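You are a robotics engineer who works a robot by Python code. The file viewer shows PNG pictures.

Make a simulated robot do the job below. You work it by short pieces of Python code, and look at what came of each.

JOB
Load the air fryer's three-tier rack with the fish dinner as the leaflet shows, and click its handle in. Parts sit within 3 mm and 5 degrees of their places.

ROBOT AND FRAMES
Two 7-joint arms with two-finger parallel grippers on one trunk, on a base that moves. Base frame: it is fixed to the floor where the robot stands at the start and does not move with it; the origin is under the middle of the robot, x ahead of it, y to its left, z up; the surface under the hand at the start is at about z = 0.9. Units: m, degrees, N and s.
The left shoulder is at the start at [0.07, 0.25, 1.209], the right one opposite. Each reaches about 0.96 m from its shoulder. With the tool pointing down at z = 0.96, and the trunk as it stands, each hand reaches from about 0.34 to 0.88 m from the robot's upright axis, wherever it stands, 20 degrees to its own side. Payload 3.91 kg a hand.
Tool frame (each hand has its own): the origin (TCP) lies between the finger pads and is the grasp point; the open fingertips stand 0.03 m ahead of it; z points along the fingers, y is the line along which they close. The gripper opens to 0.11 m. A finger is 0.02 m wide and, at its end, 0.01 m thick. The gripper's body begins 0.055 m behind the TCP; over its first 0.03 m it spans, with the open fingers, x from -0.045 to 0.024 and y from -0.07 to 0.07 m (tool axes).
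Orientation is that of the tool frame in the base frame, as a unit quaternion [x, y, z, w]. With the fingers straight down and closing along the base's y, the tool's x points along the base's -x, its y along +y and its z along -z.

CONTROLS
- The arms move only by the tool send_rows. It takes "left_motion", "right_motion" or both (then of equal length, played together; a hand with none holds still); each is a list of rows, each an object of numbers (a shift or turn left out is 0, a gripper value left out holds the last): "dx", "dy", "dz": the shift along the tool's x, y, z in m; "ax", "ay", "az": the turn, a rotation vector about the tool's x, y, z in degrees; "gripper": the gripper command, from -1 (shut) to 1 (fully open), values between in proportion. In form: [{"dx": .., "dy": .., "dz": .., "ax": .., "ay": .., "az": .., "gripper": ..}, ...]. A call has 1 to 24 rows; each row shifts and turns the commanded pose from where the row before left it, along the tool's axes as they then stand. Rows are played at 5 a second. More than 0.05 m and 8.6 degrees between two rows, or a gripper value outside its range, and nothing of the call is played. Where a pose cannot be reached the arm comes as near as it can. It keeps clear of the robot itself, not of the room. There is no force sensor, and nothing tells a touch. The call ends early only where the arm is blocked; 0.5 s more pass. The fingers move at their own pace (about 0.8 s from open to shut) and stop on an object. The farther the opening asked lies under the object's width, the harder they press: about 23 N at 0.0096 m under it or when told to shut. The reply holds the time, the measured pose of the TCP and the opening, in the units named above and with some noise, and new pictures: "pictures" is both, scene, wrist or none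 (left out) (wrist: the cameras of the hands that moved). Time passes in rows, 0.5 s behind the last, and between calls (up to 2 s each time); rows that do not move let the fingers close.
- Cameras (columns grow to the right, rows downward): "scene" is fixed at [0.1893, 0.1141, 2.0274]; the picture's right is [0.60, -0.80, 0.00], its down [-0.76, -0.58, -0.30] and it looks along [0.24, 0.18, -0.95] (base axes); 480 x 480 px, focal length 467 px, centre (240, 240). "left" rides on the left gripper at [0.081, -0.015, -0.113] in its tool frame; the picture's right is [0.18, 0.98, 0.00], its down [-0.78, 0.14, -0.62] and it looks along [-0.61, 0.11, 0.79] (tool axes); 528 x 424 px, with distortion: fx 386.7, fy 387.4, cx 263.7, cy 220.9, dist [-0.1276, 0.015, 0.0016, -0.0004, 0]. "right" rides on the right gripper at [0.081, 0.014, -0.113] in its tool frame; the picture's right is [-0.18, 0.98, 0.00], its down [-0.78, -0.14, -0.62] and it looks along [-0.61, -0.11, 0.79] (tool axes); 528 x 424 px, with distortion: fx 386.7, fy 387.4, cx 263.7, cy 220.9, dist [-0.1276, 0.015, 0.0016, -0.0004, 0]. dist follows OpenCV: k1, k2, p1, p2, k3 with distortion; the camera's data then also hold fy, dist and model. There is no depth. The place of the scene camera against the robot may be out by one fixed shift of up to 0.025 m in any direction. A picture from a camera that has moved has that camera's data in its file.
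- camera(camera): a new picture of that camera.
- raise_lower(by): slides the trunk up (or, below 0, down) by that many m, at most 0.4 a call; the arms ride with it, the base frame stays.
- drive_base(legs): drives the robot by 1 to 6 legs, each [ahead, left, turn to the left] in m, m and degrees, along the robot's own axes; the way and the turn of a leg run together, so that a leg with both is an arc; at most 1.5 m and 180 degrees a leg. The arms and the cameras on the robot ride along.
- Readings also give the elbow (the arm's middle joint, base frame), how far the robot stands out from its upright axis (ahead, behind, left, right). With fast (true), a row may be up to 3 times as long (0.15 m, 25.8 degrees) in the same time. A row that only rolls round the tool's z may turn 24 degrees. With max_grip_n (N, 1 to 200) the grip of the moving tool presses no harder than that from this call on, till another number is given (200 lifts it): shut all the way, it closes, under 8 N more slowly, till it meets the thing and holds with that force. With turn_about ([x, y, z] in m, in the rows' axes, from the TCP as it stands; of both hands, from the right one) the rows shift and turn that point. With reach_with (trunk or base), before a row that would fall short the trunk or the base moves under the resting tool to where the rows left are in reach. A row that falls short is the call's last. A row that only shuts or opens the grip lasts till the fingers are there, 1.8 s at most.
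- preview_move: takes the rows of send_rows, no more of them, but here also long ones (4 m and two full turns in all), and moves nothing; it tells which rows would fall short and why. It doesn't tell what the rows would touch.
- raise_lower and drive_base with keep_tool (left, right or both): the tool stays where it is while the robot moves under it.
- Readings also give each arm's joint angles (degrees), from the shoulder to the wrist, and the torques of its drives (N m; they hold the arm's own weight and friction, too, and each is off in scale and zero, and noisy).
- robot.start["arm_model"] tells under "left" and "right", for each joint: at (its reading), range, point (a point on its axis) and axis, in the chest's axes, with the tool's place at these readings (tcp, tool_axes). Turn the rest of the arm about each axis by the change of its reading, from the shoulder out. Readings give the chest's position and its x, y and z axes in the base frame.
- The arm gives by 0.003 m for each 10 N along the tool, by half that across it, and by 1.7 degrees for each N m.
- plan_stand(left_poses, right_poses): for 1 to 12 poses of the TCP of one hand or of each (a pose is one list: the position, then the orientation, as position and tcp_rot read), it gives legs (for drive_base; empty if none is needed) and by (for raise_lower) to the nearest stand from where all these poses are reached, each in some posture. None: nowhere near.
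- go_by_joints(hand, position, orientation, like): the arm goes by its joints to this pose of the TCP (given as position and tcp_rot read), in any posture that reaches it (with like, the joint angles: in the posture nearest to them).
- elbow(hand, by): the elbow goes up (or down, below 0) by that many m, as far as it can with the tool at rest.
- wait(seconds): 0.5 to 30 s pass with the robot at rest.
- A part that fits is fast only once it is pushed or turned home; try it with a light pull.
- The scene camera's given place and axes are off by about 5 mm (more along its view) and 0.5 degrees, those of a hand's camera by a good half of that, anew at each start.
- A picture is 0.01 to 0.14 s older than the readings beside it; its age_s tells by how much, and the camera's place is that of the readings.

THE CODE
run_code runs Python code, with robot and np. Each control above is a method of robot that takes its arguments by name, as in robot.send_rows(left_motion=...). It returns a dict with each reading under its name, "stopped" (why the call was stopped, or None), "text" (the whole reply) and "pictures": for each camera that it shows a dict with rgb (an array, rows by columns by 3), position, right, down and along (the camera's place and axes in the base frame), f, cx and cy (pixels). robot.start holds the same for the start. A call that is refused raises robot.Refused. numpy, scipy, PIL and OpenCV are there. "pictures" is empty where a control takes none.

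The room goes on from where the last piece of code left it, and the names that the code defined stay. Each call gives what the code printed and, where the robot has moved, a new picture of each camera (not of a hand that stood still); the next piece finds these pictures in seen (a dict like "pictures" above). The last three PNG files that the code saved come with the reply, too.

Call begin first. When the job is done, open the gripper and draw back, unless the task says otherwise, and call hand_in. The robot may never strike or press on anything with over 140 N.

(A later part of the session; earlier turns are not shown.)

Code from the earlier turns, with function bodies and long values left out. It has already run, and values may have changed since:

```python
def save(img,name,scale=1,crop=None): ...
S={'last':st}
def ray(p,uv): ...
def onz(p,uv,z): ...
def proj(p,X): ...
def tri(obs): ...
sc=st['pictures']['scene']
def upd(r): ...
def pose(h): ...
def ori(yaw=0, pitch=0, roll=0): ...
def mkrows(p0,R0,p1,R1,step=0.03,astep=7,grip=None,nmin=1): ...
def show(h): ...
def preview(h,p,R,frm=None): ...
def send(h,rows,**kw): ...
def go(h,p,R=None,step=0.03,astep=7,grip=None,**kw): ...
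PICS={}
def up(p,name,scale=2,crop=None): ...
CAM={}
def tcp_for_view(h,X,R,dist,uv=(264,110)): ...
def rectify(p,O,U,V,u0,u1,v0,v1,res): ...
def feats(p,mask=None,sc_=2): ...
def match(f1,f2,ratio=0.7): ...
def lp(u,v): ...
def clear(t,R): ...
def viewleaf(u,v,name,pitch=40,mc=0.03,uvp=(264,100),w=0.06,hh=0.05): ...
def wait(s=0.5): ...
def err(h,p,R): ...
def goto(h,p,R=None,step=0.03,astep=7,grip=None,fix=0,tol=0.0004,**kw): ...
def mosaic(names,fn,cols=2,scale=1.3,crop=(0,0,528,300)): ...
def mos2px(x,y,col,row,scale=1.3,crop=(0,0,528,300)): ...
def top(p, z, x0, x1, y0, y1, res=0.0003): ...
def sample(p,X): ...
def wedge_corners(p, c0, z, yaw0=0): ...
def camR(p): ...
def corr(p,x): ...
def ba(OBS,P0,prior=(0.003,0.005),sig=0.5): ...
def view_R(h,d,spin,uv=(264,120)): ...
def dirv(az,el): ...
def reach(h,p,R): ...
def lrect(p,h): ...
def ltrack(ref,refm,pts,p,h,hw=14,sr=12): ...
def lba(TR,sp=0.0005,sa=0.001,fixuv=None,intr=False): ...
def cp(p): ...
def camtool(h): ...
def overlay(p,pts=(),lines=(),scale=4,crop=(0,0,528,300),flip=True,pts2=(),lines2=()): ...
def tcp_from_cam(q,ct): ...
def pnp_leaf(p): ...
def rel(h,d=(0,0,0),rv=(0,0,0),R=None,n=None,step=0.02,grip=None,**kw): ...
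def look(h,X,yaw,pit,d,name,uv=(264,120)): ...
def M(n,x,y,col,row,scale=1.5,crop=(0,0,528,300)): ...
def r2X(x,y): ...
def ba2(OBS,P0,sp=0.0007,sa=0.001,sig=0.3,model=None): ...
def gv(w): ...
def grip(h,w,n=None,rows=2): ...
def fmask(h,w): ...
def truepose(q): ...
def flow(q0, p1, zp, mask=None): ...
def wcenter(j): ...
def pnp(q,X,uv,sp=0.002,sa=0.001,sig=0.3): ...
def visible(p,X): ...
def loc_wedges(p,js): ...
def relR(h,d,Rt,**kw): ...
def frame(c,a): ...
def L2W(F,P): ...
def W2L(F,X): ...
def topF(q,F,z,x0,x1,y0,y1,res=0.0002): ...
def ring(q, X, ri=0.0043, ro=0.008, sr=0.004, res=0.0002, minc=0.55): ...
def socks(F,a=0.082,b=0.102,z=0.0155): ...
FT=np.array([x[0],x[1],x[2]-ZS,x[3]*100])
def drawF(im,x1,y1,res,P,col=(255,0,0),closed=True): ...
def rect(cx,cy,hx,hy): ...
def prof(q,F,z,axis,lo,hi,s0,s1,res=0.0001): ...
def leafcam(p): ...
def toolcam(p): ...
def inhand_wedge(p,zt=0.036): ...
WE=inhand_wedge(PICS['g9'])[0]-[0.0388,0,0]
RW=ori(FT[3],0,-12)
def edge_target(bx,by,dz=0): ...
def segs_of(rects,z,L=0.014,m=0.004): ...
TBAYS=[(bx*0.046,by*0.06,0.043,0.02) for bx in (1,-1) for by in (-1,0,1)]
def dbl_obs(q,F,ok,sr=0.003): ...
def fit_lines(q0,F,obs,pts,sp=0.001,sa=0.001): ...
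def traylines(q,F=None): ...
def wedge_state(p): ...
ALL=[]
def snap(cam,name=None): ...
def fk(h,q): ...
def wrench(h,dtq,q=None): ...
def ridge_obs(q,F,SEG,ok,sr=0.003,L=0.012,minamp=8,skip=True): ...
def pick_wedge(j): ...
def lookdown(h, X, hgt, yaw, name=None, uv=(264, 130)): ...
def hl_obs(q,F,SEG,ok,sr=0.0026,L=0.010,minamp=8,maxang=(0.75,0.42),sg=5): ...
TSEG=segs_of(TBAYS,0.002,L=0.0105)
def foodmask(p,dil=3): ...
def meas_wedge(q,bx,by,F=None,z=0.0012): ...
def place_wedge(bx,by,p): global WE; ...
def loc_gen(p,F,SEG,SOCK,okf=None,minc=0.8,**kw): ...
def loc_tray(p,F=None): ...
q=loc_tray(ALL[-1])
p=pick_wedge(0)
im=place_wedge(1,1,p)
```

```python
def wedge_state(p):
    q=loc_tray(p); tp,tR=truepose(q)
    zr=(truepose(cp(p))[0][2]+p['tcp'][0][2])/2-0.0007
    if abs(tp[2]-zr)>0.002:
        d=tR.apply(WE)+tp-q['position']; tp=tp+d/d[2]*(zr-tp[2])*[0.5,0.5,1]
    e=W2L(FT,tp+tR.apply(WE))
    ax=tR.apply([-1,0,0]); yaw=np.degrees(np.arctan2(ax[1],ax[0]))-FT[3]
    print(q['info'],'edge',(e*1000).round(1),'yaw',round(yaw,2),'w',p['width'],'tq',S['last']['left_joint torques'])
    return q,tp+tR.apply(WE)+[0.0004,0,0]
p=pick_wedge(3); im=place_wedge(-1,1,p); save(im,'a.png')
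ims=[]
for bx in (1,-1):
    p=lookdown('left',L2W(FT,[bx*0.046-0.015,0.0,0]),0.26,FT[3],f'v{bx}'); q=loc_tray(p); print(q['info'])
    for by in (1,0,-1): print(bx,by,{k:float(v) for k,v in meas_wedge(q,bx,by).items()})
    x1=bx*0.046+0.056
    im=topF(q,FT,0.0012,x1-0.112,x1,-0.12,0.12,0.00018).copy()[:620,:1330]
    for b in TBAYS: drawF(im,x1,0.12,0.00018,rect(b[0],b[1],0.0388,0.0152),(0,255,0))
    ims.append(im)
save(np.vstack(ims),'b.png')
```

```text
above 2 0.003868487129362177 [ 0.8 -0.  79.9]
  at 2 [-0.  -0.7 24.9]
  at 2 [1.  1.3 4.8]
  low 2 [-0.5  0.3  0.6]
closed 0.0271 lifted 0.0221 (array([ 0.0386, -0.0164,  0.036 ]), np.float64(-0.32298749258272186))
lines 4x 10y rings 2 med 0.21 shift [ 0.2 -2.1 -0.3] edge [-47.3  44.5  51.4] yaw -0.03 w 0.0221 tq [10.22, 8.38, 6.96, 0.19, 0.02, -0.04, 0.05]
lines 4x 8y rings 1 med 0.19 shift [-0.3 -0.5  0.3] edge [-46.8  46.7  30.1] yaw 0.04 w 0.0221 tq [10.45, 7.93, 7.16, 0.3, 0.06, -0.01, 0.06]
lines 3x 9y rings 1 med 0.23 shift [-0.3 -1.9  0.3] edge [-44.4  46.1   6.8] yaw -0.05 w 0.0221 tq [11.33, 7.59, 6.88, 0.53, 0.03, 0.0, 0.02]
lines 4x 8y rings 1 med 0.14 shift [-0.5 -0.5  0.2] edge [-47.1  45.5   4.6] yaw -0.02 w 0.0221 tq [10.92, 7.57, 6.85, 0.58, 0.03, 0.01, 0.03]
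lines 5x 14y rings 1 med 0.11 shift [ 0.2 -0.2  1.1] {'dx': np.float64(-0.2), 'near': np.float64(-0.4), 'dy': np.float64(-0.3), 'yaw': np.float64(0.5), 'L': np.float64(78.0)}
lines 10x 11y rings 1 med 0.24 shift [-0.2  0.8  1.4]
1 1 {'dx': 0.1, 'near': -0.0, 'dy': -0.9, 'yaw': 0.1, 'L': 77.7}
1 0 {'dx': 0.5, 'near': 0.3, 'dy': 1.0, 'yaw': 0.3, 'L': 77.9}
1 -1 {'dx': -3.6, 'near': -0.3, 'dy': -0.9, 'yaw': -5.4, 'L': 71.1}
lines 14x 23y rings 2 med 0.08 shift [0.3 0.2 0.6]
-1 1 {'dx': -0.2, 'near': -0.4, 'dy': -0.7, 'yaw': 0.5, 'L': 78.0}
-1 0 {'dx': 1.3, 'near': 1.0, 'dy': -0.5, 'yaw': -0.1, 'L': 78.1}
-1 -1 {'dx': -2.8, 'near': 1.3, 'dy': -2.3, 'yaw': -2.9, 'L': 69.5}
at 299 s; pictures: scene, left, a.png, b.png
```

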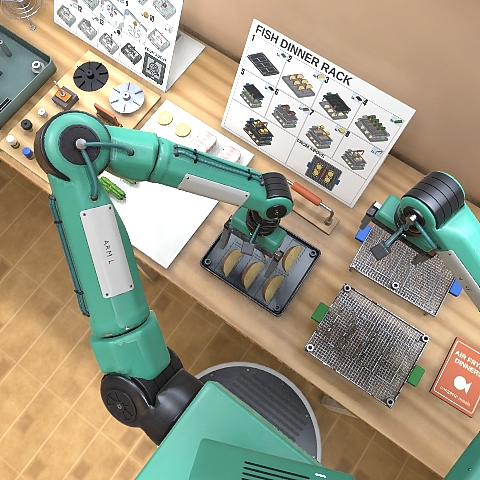

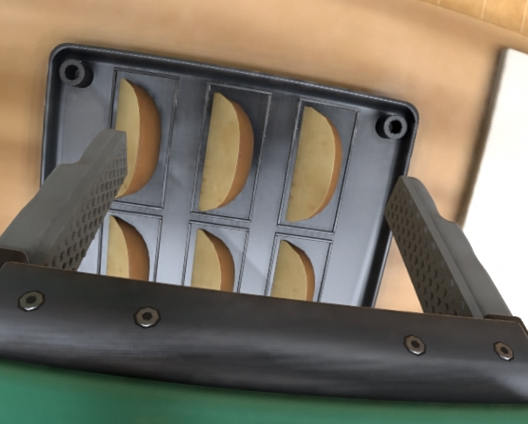

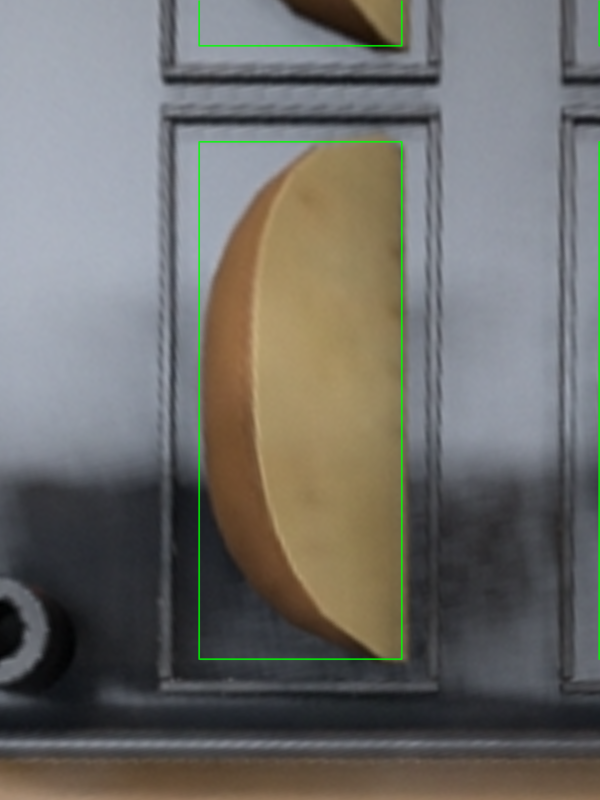

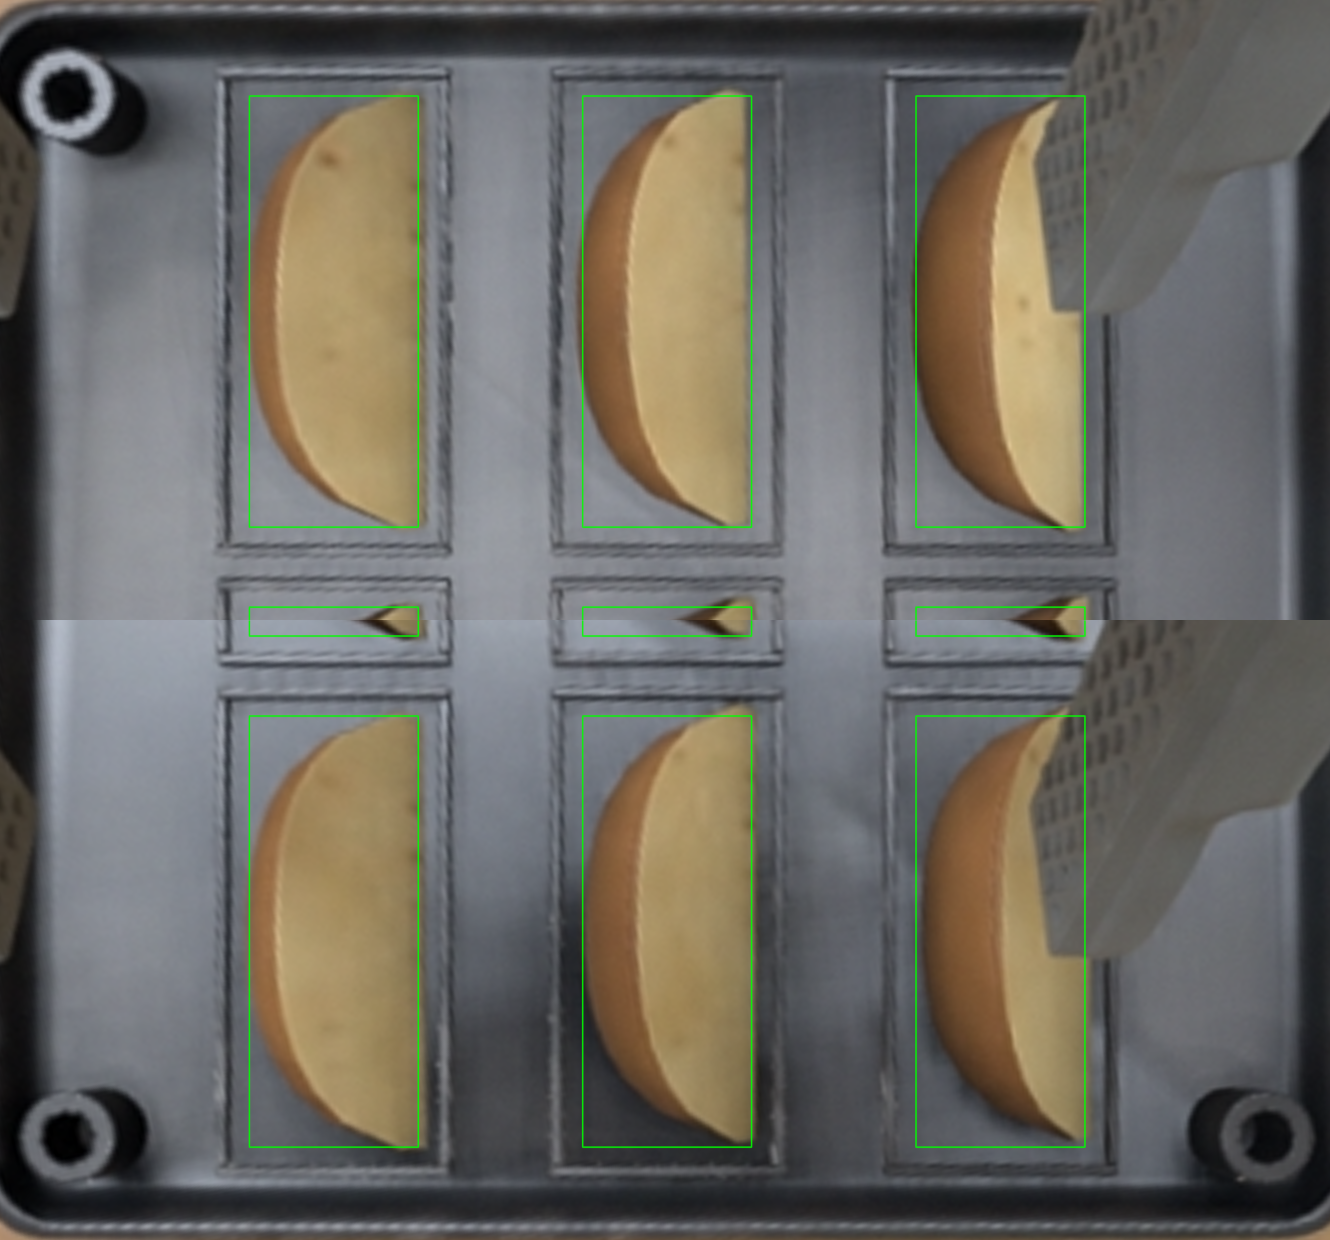

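```python
c_=L2W(FT,[-0.046+0.0013,-0.06-0.0012,0]); R=ori(FT[3],0)
goto('left',c_+[0,0,0.075],R,grip=gv(0.044)); p=snap('left'); q=loc_tray(p); print(q['info'],meas_wedge(q,-1,-1))
for z in (0.05,0.037,0.032):
    tp=truepose(q)[0]; relR('left',c_+[0,0,z]-tp,R,step=0.01); wait(); p=snap('left'); q=loc_tray(p); print(q['info'],(truepose(q)[0]-c_)*1000,(p['tcp'][0]-c_)*1000,p['tq'])
up(p,'a.png',3,(100,0,420,290))
```

```text
lines 3x 12y rings 1 med 0.02 shift [-0.2  0.   0.6] {'dx': np.float64(1.8), 'near': np.float64(1.0), 'dy': np.float64(-1.0), 'yaw': np.float64(0.5), 'L': np.float64(79.1)}
lines 4x 7y rings 1 med 0.11 shift [-0.9 -0.3 -0.1] [ 0.8953  0.5684 49.426 ] [ 1.1814 -0.0885 50.8878] [16.03, 1.63, 6.28, 0.14, -0.08, -0.12, 0.02]
lines 4x 9y rings 1 med 0.29 shift [-0.1 -0.5 -0.2] [ 0.3934  0.8205 37.2285] [-0.6186  1.2115 38.6878] [16.2, 1.67, 6.03, 0.61, -0.06, -0.12, 0.05]
lines 5x 8y rings 1 med 0.26 shift [0.3 0.4 0.4] [-0.6343  0.1859 33.2086] [-1.1186 -0.4885 34.0878] [16.16, 1.81, 5.95, 0.22, 0.0, -0.14, 0.02]
at 306 s; pictures: scene, left, a.png
```

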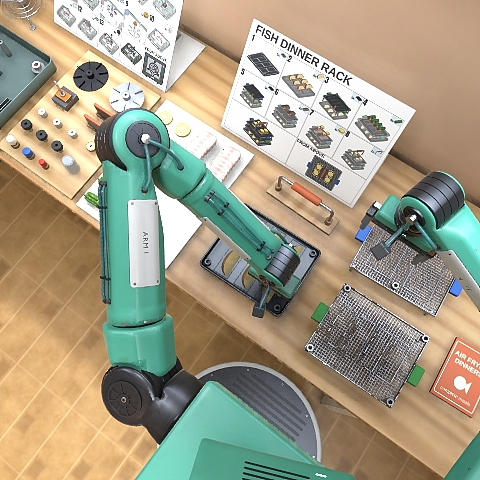

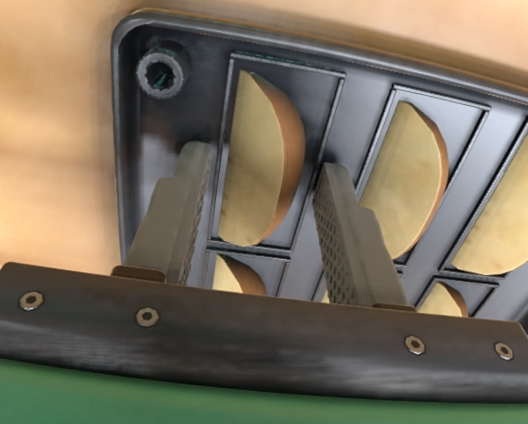

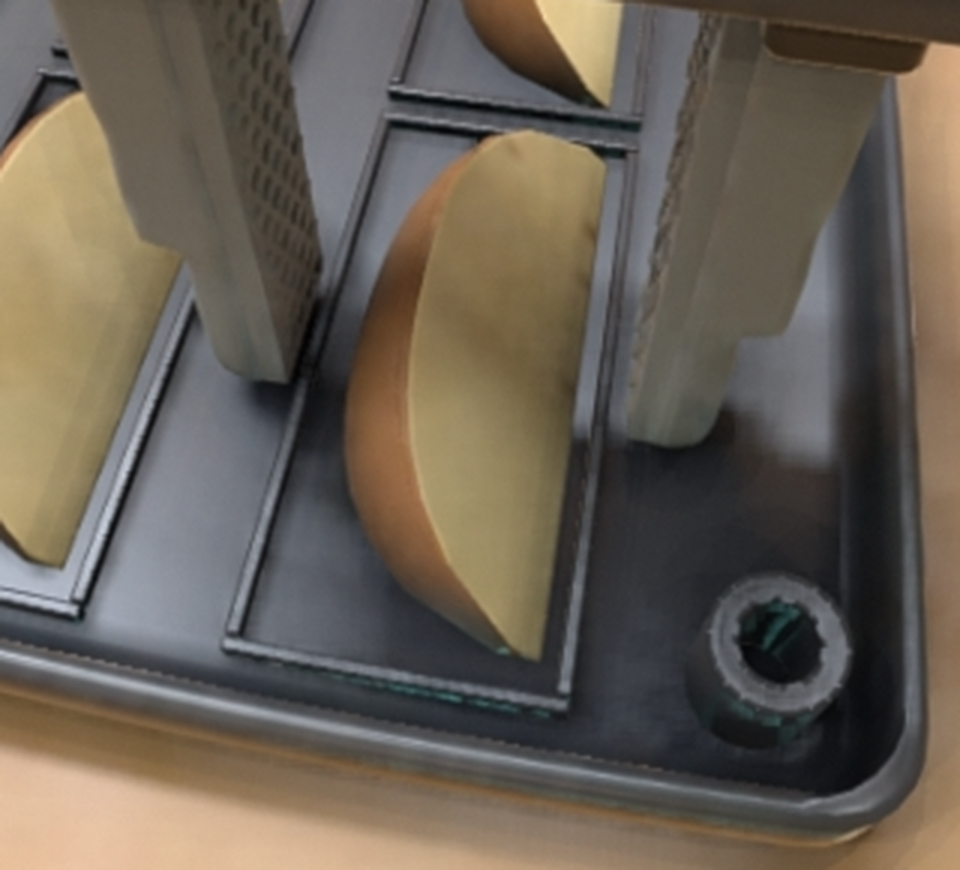

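```python
rel('left',(0,0.0015,-0.0012)); wait()
w=grip('left',0,8,3); rel('left',(0,0,0.018),n=9); wait(); p=snap('left'); print(w,p['width'],inhand_wedge(p))
up(p,'b.png',3,(100,0,420,290))
assert 0.017<p['width']<0.0245
im=place_wedge(-1,-1,p); save(im,'a.png')
```

```text
0.0419 0.0 (array([ 0.0393, -0.0199,  0.036 ]), np.float64(-0.2808594146833842))
Traceback (most recent call last):
  File "code55", line 5, in <module>
    assert 0.017<p['width']<0.0245
           ^^^^^^^^^^^^^^^^^^^^^^^
AssertionError
at 312 s; pictures: scene, left, b.png
```

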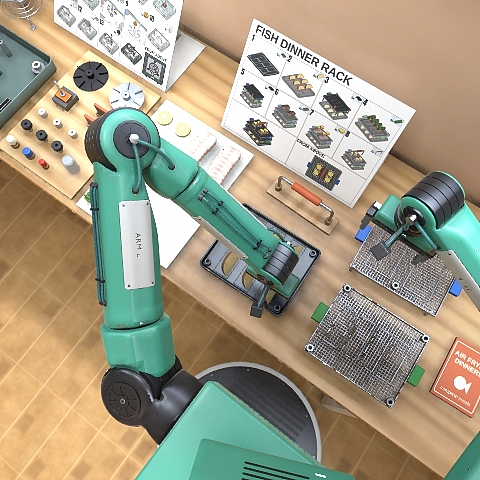

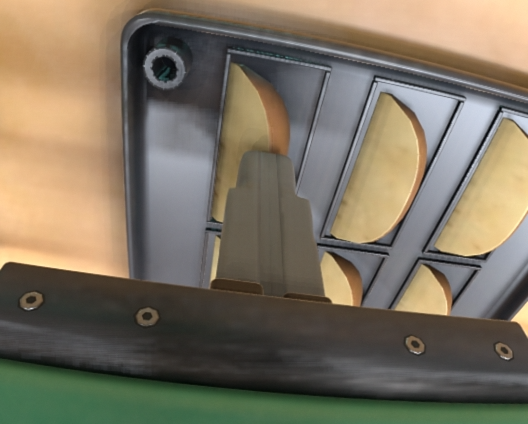

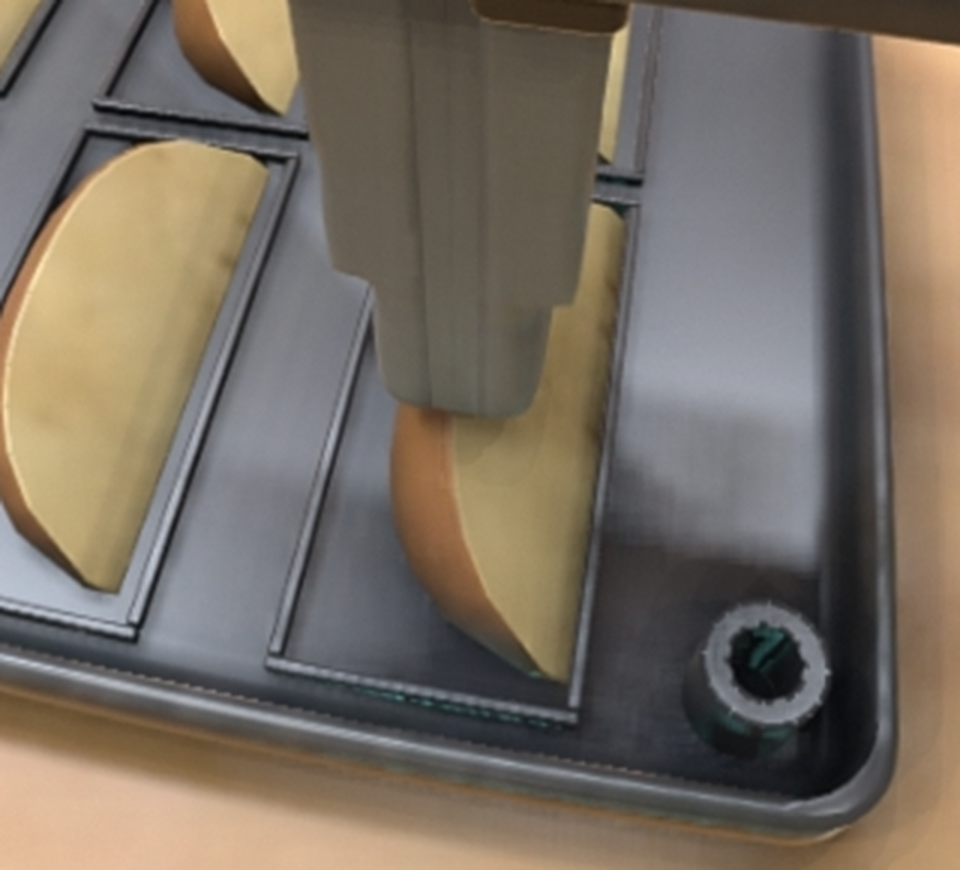

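```python
rel('left',(0,0,0.015),n=2); grip('left',0.08); wait()
goto('left',L2W(FT,[-0.046,-0.06,0.08]),ori(FT[3],-5)); p=snap('left'); q=loc_tray(p); print(q['info'],meas_wedge(q,-1,-1))
x1=0.015;y1=-0.015
im=topF(q,FT,0.0012,x1-0.12,x1,y1-0.09,y1,0.00015).copy()
for b in TBAYS: drawF(im,x1,y1,0.00015,rect(b[0],b[1],0.0388,0.0152),(0,255,0))
save(im,'a.png')
```

```text
lines 5x 9y rings 1 med 0.05 shift [-0.6 -0.   1.8] {'dx': np.float64(3.3), 'near': np.float64(2.8), 'dy': np.float64(-3.1), 'yaw': np.float64(-0.0), 'L': np.float64(78.6)}
at 316 s; pictures: scene, left, a.png
```

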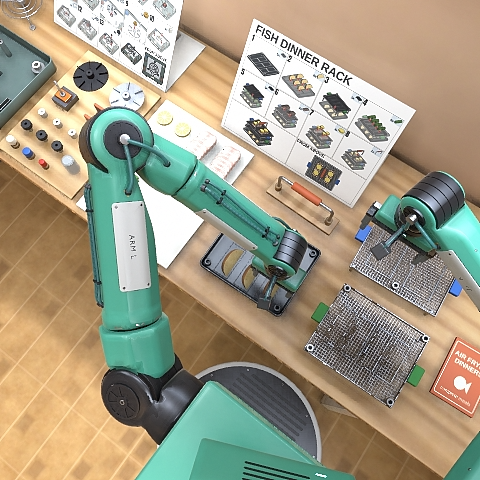

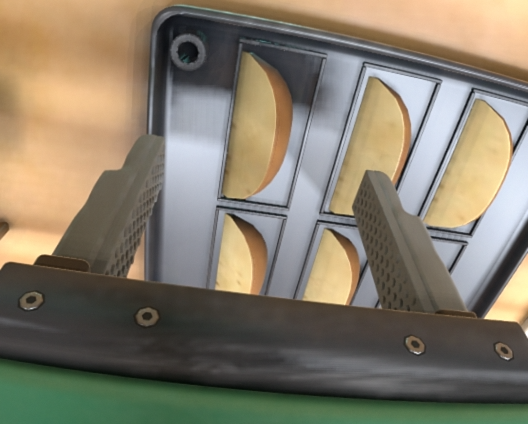

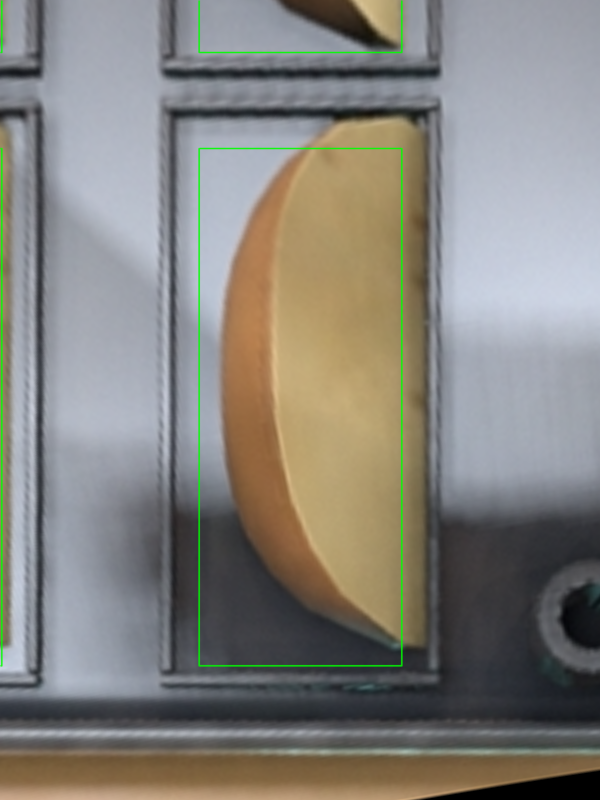

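```python
q0=cp(p)
for j,X in enumerate(socks(FT)):
    r=ring(q0,X,minc=0.3)
    if r is not None: print(j,((r[0]-X)*1000).round(1),r[1])
ok=(fmask('left',p['width'])>0)&~foodmask(p)
for o in hl_obs(q0,FT,TSEG,ok,sr=0.004,maxang=(0.5,0.42)):
    L_=W2L(FT,onz(q0,o[0],FT[2]+o[3]))[0]; print(o[1],(L_*1000).round(1),round((L_[o[1]]-o[2])*1000,1))
s1=snap('scene')
a=np.hstack([sc['rgb'][190:330,190:335],s1['rgb'][190:330,190:335]]); save(a,'a.png',5)
print(S['last']['robot x, y, heading'],S['last']['chest position'],p['tcp'][0],truepose(q0)[0])
```

```text
3 [1.1 0.4 0. ] 0.9144137
0 [-87.6 -70.7   2. ] 1.4
0 [-87.7 -60.    2. ] 1.3
0 [-87.7 -49.3   2. ] 1.3
1 [-79.4 -39.3   2. ] 0.7
1 [-68.3 -39.3   2. ] 0.7
1 [-57.1 -39.2   2. ] 0.8
1 [-46.  -39.2   2. ] 0.8
1 [-34.8 -39.2   2. ] 0.8
1 [-79.4 -16.6   2. ] 3.4
1 [-68.3 -16.6   2. ] 3.4
1 [-57.1 -19.1   2. ] 0.9
1 [-46.  -19.1   2. ] 0.9
1 [-34.8 -19.1   2. ] 0.9
1 [-23.7 -19.1   2. ] 0.9
1 [-12.6 -16.8   2. ] 3.2
0 [-89.9 -10.7   2. ] -0.9
0 [-90.   0.   2.] -1.0
0 [-89.9  10.7   2. ] -0.9
0 [-89.9  49.3   2. ] -0.9
0 [-89.9  60.    2. ] -0.9
[-0.0024, -0.0016, 0.1] [0.0044, 0.0025, 1.2102] [0.4005 0.1968 0.9828] [0.4014 0.1969 0.984 ]
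at 316 s; pictures: a.png
```

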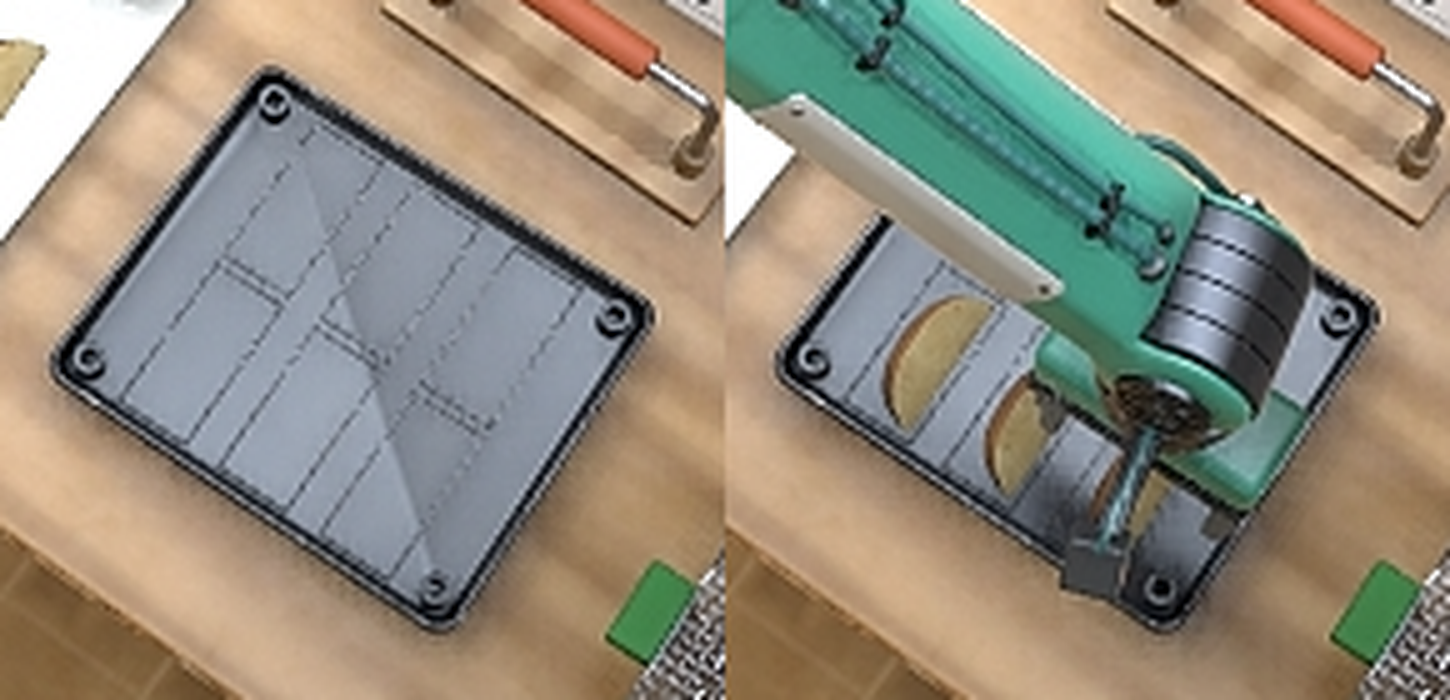

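```python
def loc_gen(p,F,SEG,SOCK,okf=None,minc=0.8,**kw):
    q0=cp(p); q=q0; ok=(fmask(p['hand'],p['width'])>0)&~foodmask(p) if okf is None else okf(p)
    pts=[]
    for X in SOCK:
        u=proj(q,X)[0]
        if 0<u[0]<528 and 0<u[1]<310:
            r=ring(q,X,minc=minc)
            if r is not None: pts.append((X,proj(q,r[0])[0]))
    if pts: q=fit_lines(q0,F,[],pts,sp=0.0008)
    for sr in ((0.0009,0.0009) if pts else (0.002,0.0012)):
        obs=hl_obs(q,F,SEG,ok,sr=sr,**kw)
        q=fit_lines(q0,F,obs,pts,sp=0.0008)
    return q
q=loc_tray(p); print(q['info'],meas_wedge(q,-1,-1))
c_=L2W(FT,[-0.046+0.001,-0.06-0.0015,0]); R=ori(FT[3],0)
relR('left',c_+[0,0,0.058]-truepose(q)[0],R,grip=gv(0.038)); wait(); p=snap('left'); q=loc_tray(p)
for z in (0.040,0.0355,0.034):
    tp=truepose(q)[0]; rel('left',c_+[0,0,z]-tp,step=0.01); wait(); p=snap('left'); q=loc_tray(p); print(q['info'],(truepose(q)[0]-c_)*1000,(p['tcp'][0]-c_)*1000,p['tq'])
w=grip('left',0,8,3); wait(); p=snap('left'); print(w,p['tq'])
up(p,'a.png',3,(100,0,420,290))
```

```text
lines 3x 15y rings 1 med 0.34 shift [-0.3 -1.4  0.3] {'dx': np.float64(1.5), 'near': np.float64(0.8), 'dy': np.float64(-3.2), 'yaw': np.float64(-0.0), 'L': np.float64(79.0)}
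lines 4x 7y rings 1 med 0.30 shift [-0.5  0.2  1.2] [-0.4252  0.9694 40.5808] [-0.1346  1.6267 40.2878] [16.23, 1.78, 6.1, 0.31, -0.06, -0.12, 0.03]
lines 4x 9y rings 1 med 0.31 shift [-1.1 -0.7  0.1] [ 0.3107 -0.9395 34.6859] [ 1.0654 -0.8733 36.2878] [16.01, 1.49, 6.1, 0.37, -0.07, -0.15, 0.05]
lines 4x 7y rings 1 med 0.37 shift [ 0.2 -0.3  0.3] [-0.5751 -0.2299 33.8188] [ 0.0654 -0.2733 34.1878] [16.1, 2.0, 6.04, 0.42, -0.06, -0.14, 0.05]
0.0233 [15.22, 1.48, 5.43, 0.07, -0.08, -0.11, 0.04]
at 325 s; pictures: scene, left, a.png
```

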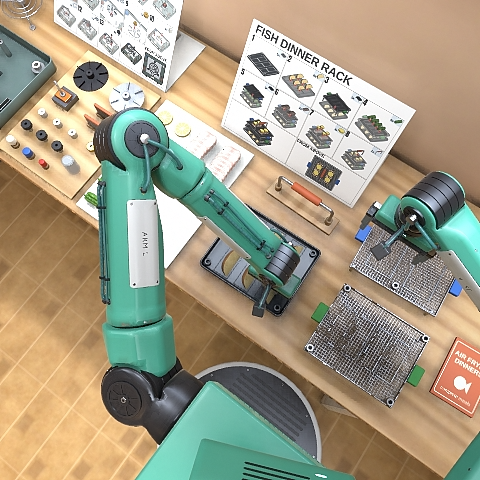

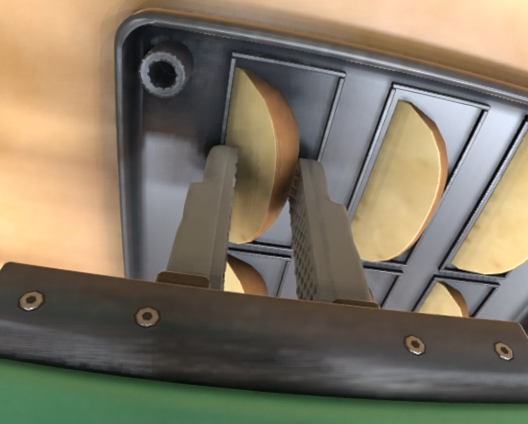

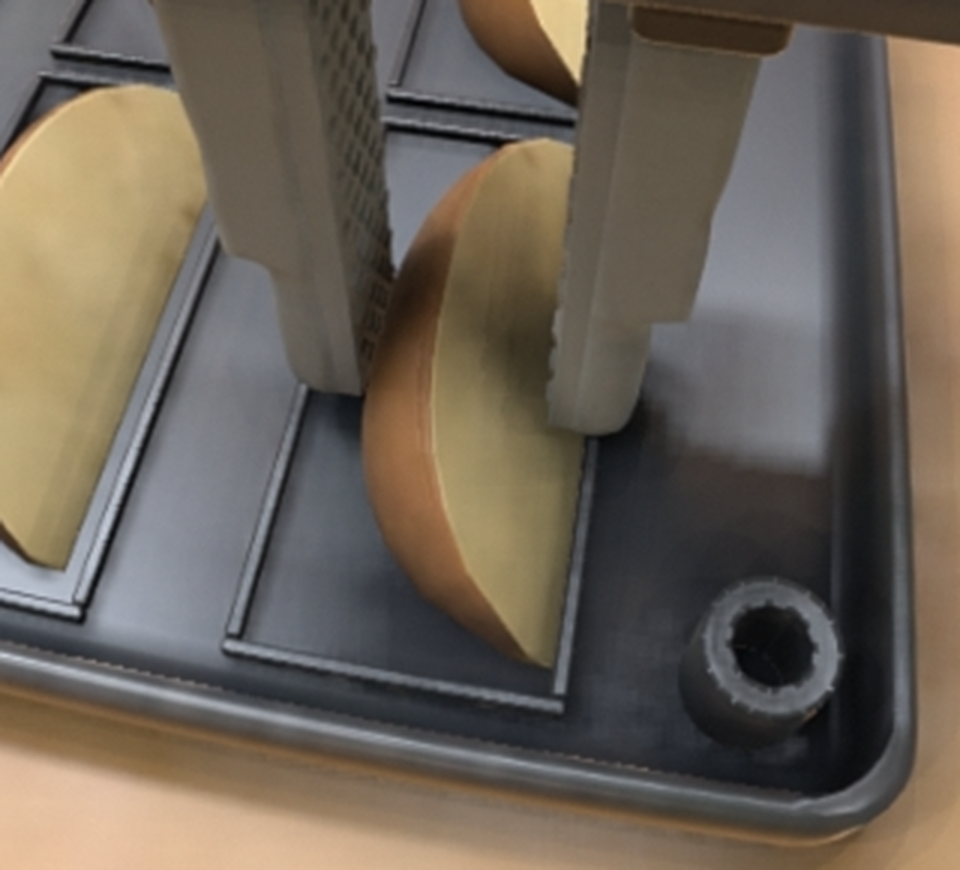

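```python
def meas_near(q,bx,by,z=0.0018):
    F=FT;res=0.0001; c=np.array([bx*0.046,by*0.06-0.0152,z])
    us=np.linspace(-0.032,-0.016,12); vs=np.arange(-0.005,0.005,res)
    P=c+np.stack(np.meshgrid(us,vs,indexing='ij')+(np.zeros((len(us),len(vs))),),-1)
    im=sample(q,L2W(F,P)); b=im[...,0]-im[...,2]
    v=np.array([vs[np.argmax(r>(r[:8].mean()+r[-8:].mean())/2)] for r in b]); f=np.polyfit(us,v,1)
    u2=-np.arange(0.032,0.046,res); P=c+np.array([[[u,np.polyval(f,u)+dv,0] for dv in (0.0008,0.0012,0.0016)] for u in u2])
    im=sample(q,L2W(F,P)); b=(im[...,0]-im[...,2]).mean(1); e=u2[np.argmax(b<(b[:8].mean()+b[-8:].mean())/2)]
    return np.array([e+0.0388,v.mean()]),np.degrees(f[0])
for k in range(4):
    q=loc_tray(p); d,yw=meas_near(q,-1,-1); print(q['info'],d*1000,yw,p['width'],p['tq'])
    if np.linalg.norm(d)<0.0006 or k==3: break
    dd=L2W([0,0,0,FT[3]],[-d[0],-d[1],0])*0.85; rel('left',dd,n=3); wait(); p=snap('left')
up(p,'a.png',3,(100,0,420,290))
```

```text
lines 4x 7y rings 1 med 0.05 shift [-0.8  0.1 -0.3] [ 0.4    -3.1417] -0.31677955019252546 0.0232 [15.22, 1.48, 5.43, 0.07, -0.08, -0.11, 0.04]
lines 4x 7y rings 1 med 0.17 shift [-0.5  0.6 -0.4] [ 0.2 -2.6] 0.6060130525422163 0.0232 [15.22, 1.59, 4.82, 0.54, -0.03, -0.31, 0.04]
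lines 4x 7y rings 1 med 0.05 shift [-1.4  0.6  0.7] [ 0.6   -0.025] 0.20659535882121066 0.0231 [15.42, 1.8, 5.21, 0.17, -0.14, -0.35, 0.03]
lines 5x 7y rings 1 med 0.31 shift [-0.5 -0.9  0.6] [0.1   0.925] 0.17904931097838228 0.0231 [15.17, 1.89, 4.81, 0.6, 0.01, -0.35, 0.03]
at 329 s; pictures: scene, left, a.png
```

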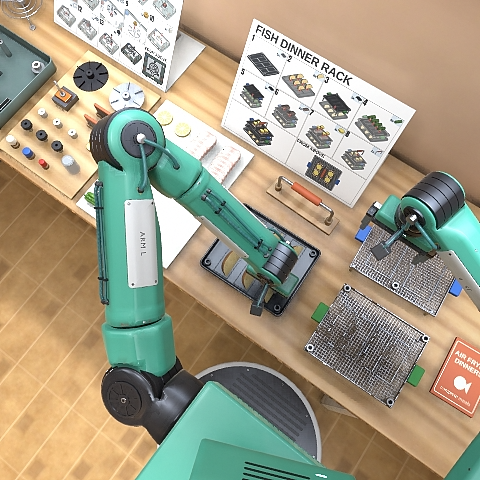

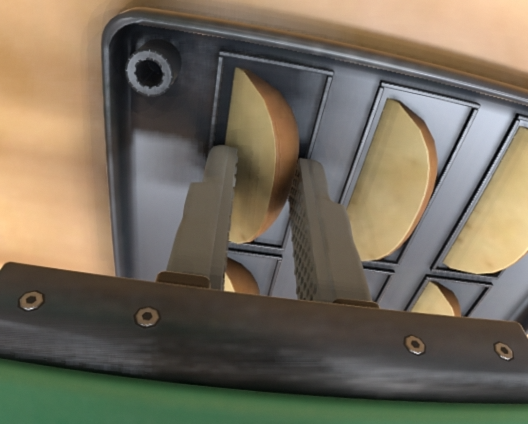

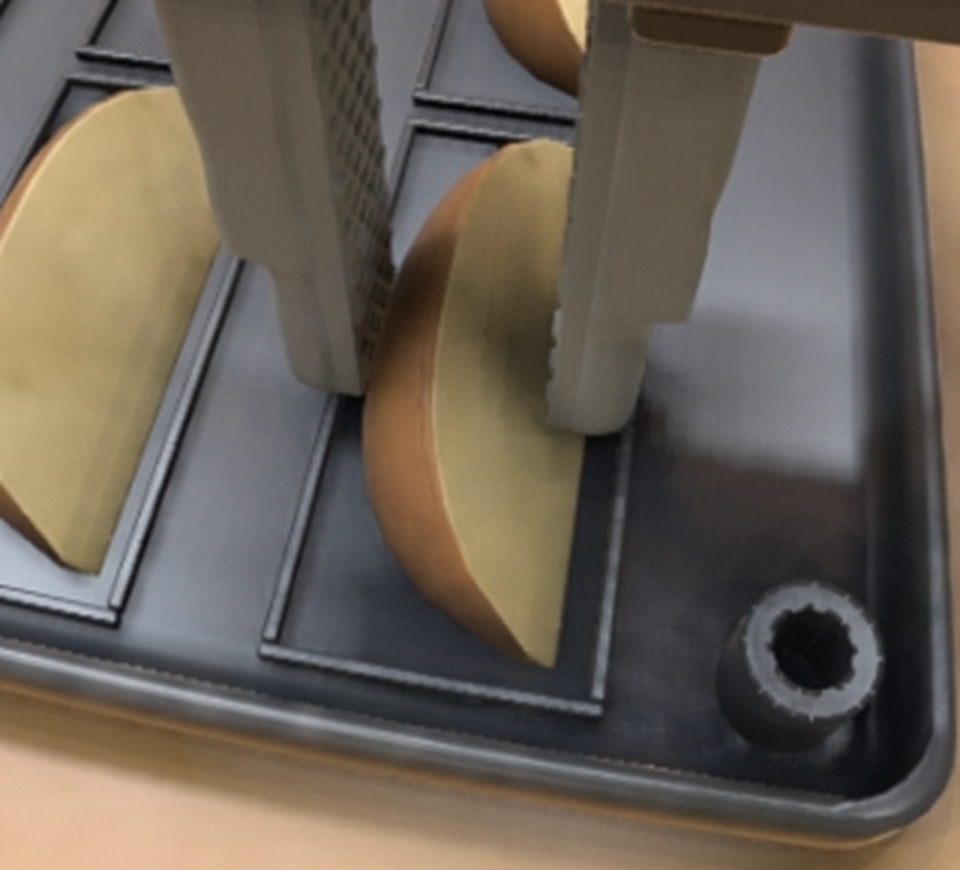

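```python
rel('left',(0,-0.0008,0)); wait(); p=snap('left'); print(meas_near(loc_tray(p),-1,-1))
grip('left',0.035,rows=2); rel('left',(0,0,0.03),n=4); wait()
goto('left',L2W(FT,[-0.046,-0.06,0.10]),grip=1)
def survey_wedges():
  ims=[]
  for bx in (1,-1):
    p=lookdown('left',L2W(FT,[bx*0.046-0.02,-0.03,0]),0.285,FT[3],f'v{bx}'); q=loc_tray(p); print(q['info'])
    for by in (1,0,-1): print(bx,by,{k:float(v) for k,v in meas_wedge(q,bx,by,z=0.0018).items()})
    x1=bx*0.046+0.05
    im=topF(q,FT,0.0018,x1-0.1,x1,-0.12,0.12,0.00018).copy()[:555,:1330]
    for b in TBAYS: drawF(im,x1,0.12,0.00018,rect(b[0],b[1],0.0388,0.0152),(0,255,0))
    ims.append(im)
  save(np.vstack(ims),'b.png')
survey_wedges()
```

```text
(array([0.0001, 0.001 ]), np.float64(0.2616874545068682))
lines 9x 14y rings 0 med 0.19 shift [-0.6 -0.3  0.7]
1 1 {'dx': -0.1, 'near': -0.1, 'dy': -1.3, 'yaw': 0.2, 'L': 77.7}
1 0 {'dx': 0.4, 'near': 0.4, 'dy': 0.8, 'yaw': 0.4, 'L': 77.5}
1 -1 {'dx': -0.4, 'near': -0.5, 'dy': 0.7, 'yaw': 0.6, 'L': 77.9}
lines 12x 12y rings 2 med 0.23 shift [0.7 1.6 1.3]
-1 1 {'dx': -0.1, 'near': -0.1, 'dy': -0.9, 'yaw': 0.4, 'L': 77.6}
-1 0 {'dx': 1.3, 'near': 1.0, 'dy': -0.6, 'yaw': -0.0, 'L': 78.1}
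-1 -1 {'dx': 1.0, 'near': 0.8, 'dy': 1.0, 'yaw': 0.1, 'L': 77.9}
at 337 s; pictures: scene, left, b.png
```

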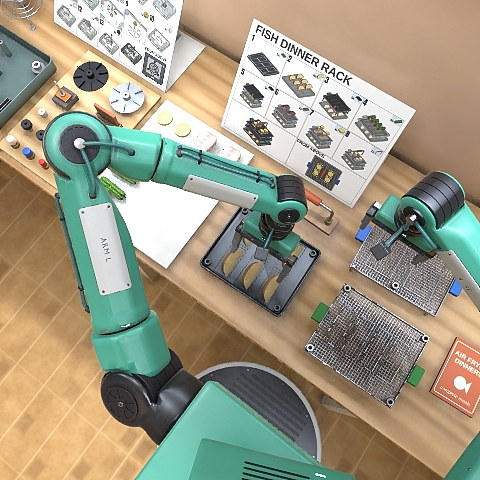

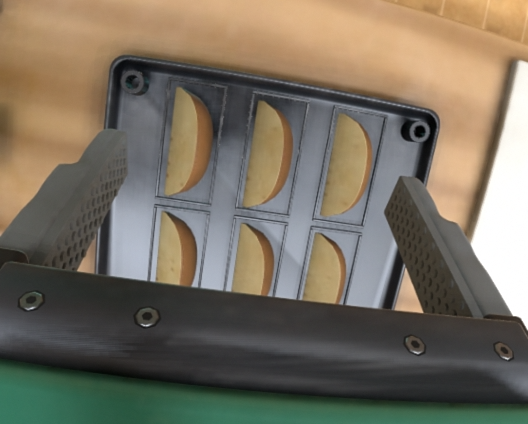

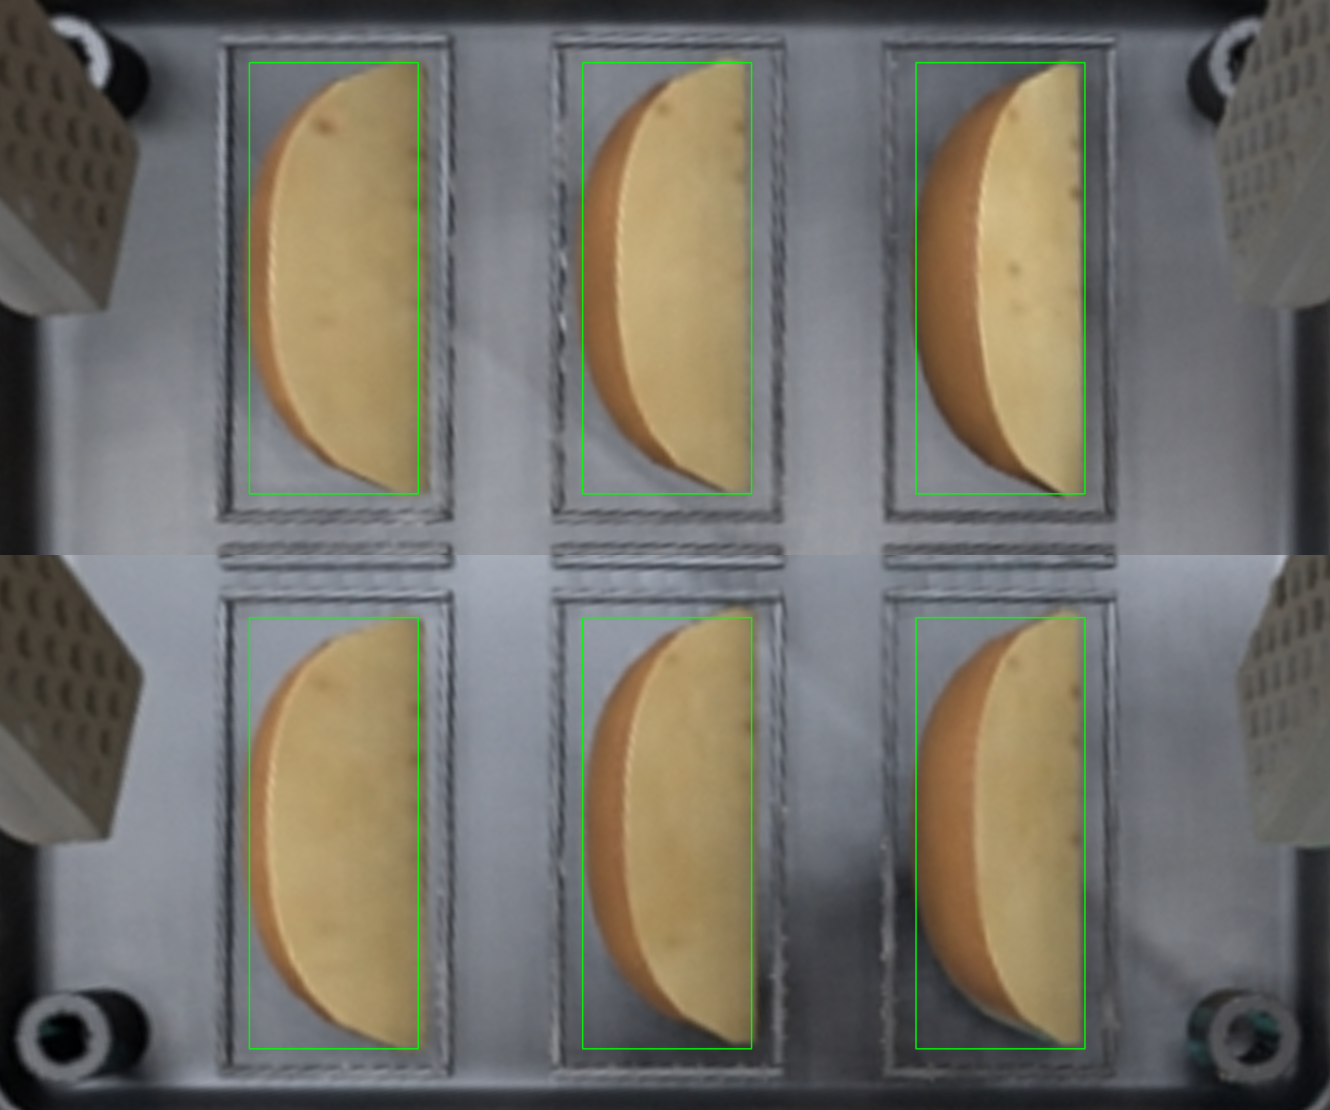

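```python
goto('left',[0.42,0.58,1.10],ori(0,0))
CAM['right']['position']=np.array([0.081,0.014,-0.113])
RV_=[]
for u,v,az,el,spin,d in [(0.28,0.15,20,50,0,0.32),(0.28,0.15,10,15,0,0.32),(0.26,0.15,35,25,0,0.32),(0.26,0.15,25,35,-60,0.3),(0.26,0.15,15,45,-100,0.3),(0.28,0.15,10,30,-50,0.27),(0.28,0.15,-10,35,0,0.32),(0.28,0.15,5,35,55,0.32),(0.28,0.15,25,45,90,0.3),(0.25,0.15,15,65,30,0.36),(0.25,0.15,10,45,0,0.42)]:
    R=view_R('right',dirv(az,el),spin); t=tcp_for_view('right',lp(u,v),R,d,(264,120)); RV_.append((t,R))
    print(t,R.apply([0,0,1]),np.round(clear(t,R),3),'cam',t+R.apply(CAM['right']['position']))
rnames=[]
for i,(t,R) in enumerate(RV_):
    assert clear(t,R)[0]>0.07 and clear(t,R)[1]>1.04
    if not reach('right',t,R): continue
    goto('right',t,R); snap('right',f'R{i}'); rnames.append(f'R{i}'); show('right')
mosaic(rnames,'a.png',3,0.9)
```

```text
[0.6702 0.2465 1.205 ] [ 0.2555  0.158  -0.9538] [0.107 1.17 ] cam [0.564  0.2132 1.2895]
[0.5912 0.2492 1.1217] [ 0.7654  0.197  -0.6126] [0.14  1.094] cam [0.4529 0.2299 1.1272]
[0.6336 0.2114 1.15  ] [ 0.5135  0.4342 -0.7402] [0.099 1.119] cam [0.519  0.1372 1.1796]
[0.635  0.2735 1.1545] [ 0.6835 -0.0181 -0.7297] [0.113 1.084] cam [0.5338 0.1996 1.2164]
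[0.6363 0.3036 1.1599] [ 0.7347 -0.2095 -0.6453] [0.113 1.091] cam [0.5516 0.2486 1.2565]
[0.6513 0.2856 1.1317] [ 0.6834 -0.1413 -0.7163] [0.095 1.063] cam [0.527  0.2429 1.1793]
[0.6256 0.3017 1.175 ] [ 0.5335 -0.032  -0.8452] [0.14  1.142] cam [0.4991 0.329  1.2279]
[0.6175 0.2431 1.1609] [ 0.6213  0.4084 -0.6687] [0.148 1.089] cam [0.4962 0.2607 1.2279]
[0.6622 0.2051 1.1567] [ 0.4647  0.6446 -0.6071] [0.103 1.083] cam [0.565  0.1939 1.2565]
[0.6911 0.2756 1.2575] [ 0.0443  0.2674 -0.9626] [0.137 1.21 ] cam [0.6092 0.2741 1.3707]
[0.5809 0.2775 1.2669] [ 0.3598  0.1255 -0.9246] [0.223 1.232] cam [0.4637 0.2619 1.3414]
right p [0.6697 0.2448 1.2069] yaw,pitch,roll [21.69 17.46  3.12] w 0.1101 q [104.4, -19.4, -81.3, 40.5, -92.6, 87.1, -141.2]
right p [0.5897 0.2487 1.1212] yaw,pitch,roll [12.27 51.86  1.83] w 0.1101 q [103.5, -10.4, -98.8, 86.3, -128.9, 75.7, -86.6]
right p [0.6335 0.2119 1.1475] yaw,pitch,roll [36.87 42.2   1.71] w 0.1101 q [102.7, 1.0, -93.7, 83.7, -109.3, 58.4, -125.8]
right p [0.6355 0.2739 1.1576] yaw,pitch,roll [ 80.05   7.88 -42.4 ] w 0.1101 q [112.4, -21.9, -104.7, 61.3, -104.2, 76.2, -169.7]
right hand would fall short: row 1, 2, 3, 4 (row 1: the arm would meet the robot's body; short by 0.007 m and 7.0 degrees; no clear posture reaches the last pose from here; it does with the base 0.071 m ahead and 0.071 to the left; it does with the tool turned by [8.0, -6.0, 11.0] degrees about the base axes; with reach_with the robot looks for a place from which the rows are in reach)
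right hand would fall short: row 2, 3 (row 2: joint 2 at its end (1 is at the shoulder); short by 0.008 m and 6.0 degrees; no clear posture reaches the last pose from here; it does with the base 0.071 m ahead and 0.071 to the left; it does with the tool turned by [11.0, 3.0, 10.0] degrees about the base axes; with reach_with the robot looks for a place from which the rows are in reach)
right hand would fall short: row 4, 5, 6, 7, 8, 9 (row 4: joint 2 at its end (1 is at the shoulder); short by 0.007 m and 10.0 degrees; no clear posture reaches the last pose from here; it does with the base 0.071 m ahead and 0.071 to the left; it does with the tool turned by [13.0, -2.0, 8.0] degrees about the base axes; with reach_with the robot looks for a place from which the rows are in reach)
right p [0.616  0.2427 1.1594] yaw,pitch,roll [-44.27  13.35  46.65] w 0.1101 q [99.6, -3.2, -89.4, 84.9, -122.7, 65.0, -43.9]
right p [0.6615 0.2039 1.1572] yaw,pitch,roll [-47.59 -14.93  51.31] w 0.1101 q [89.6, 6.1, -80.2, 83.7, -115.5, 51.4, -41.1]
right hand would fall short: row 5, 6 (row 5: joint 2 at its end (1 is at the shoulder); short by 0.007 m and 2.0 degrees; no clear posture reaches the last pose from here; it does with the base 0.071 m ahead and 0.071 to the left; it does with the tool turned by [17.0, -24.0, -6.0] degrees about the base axes; with reach_with the robot looks for a place from which the rows are in reach)
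right p [0.5817 0.2784 1.2681] yaw,pitch,roll [11.53 21.94  2.69] w 0.1101 q [113.8, -19.8, -83.3, 53.3, -89.5, 89.3, -117.5]
at 361 s; pictures: scene, right, left, a.png
```

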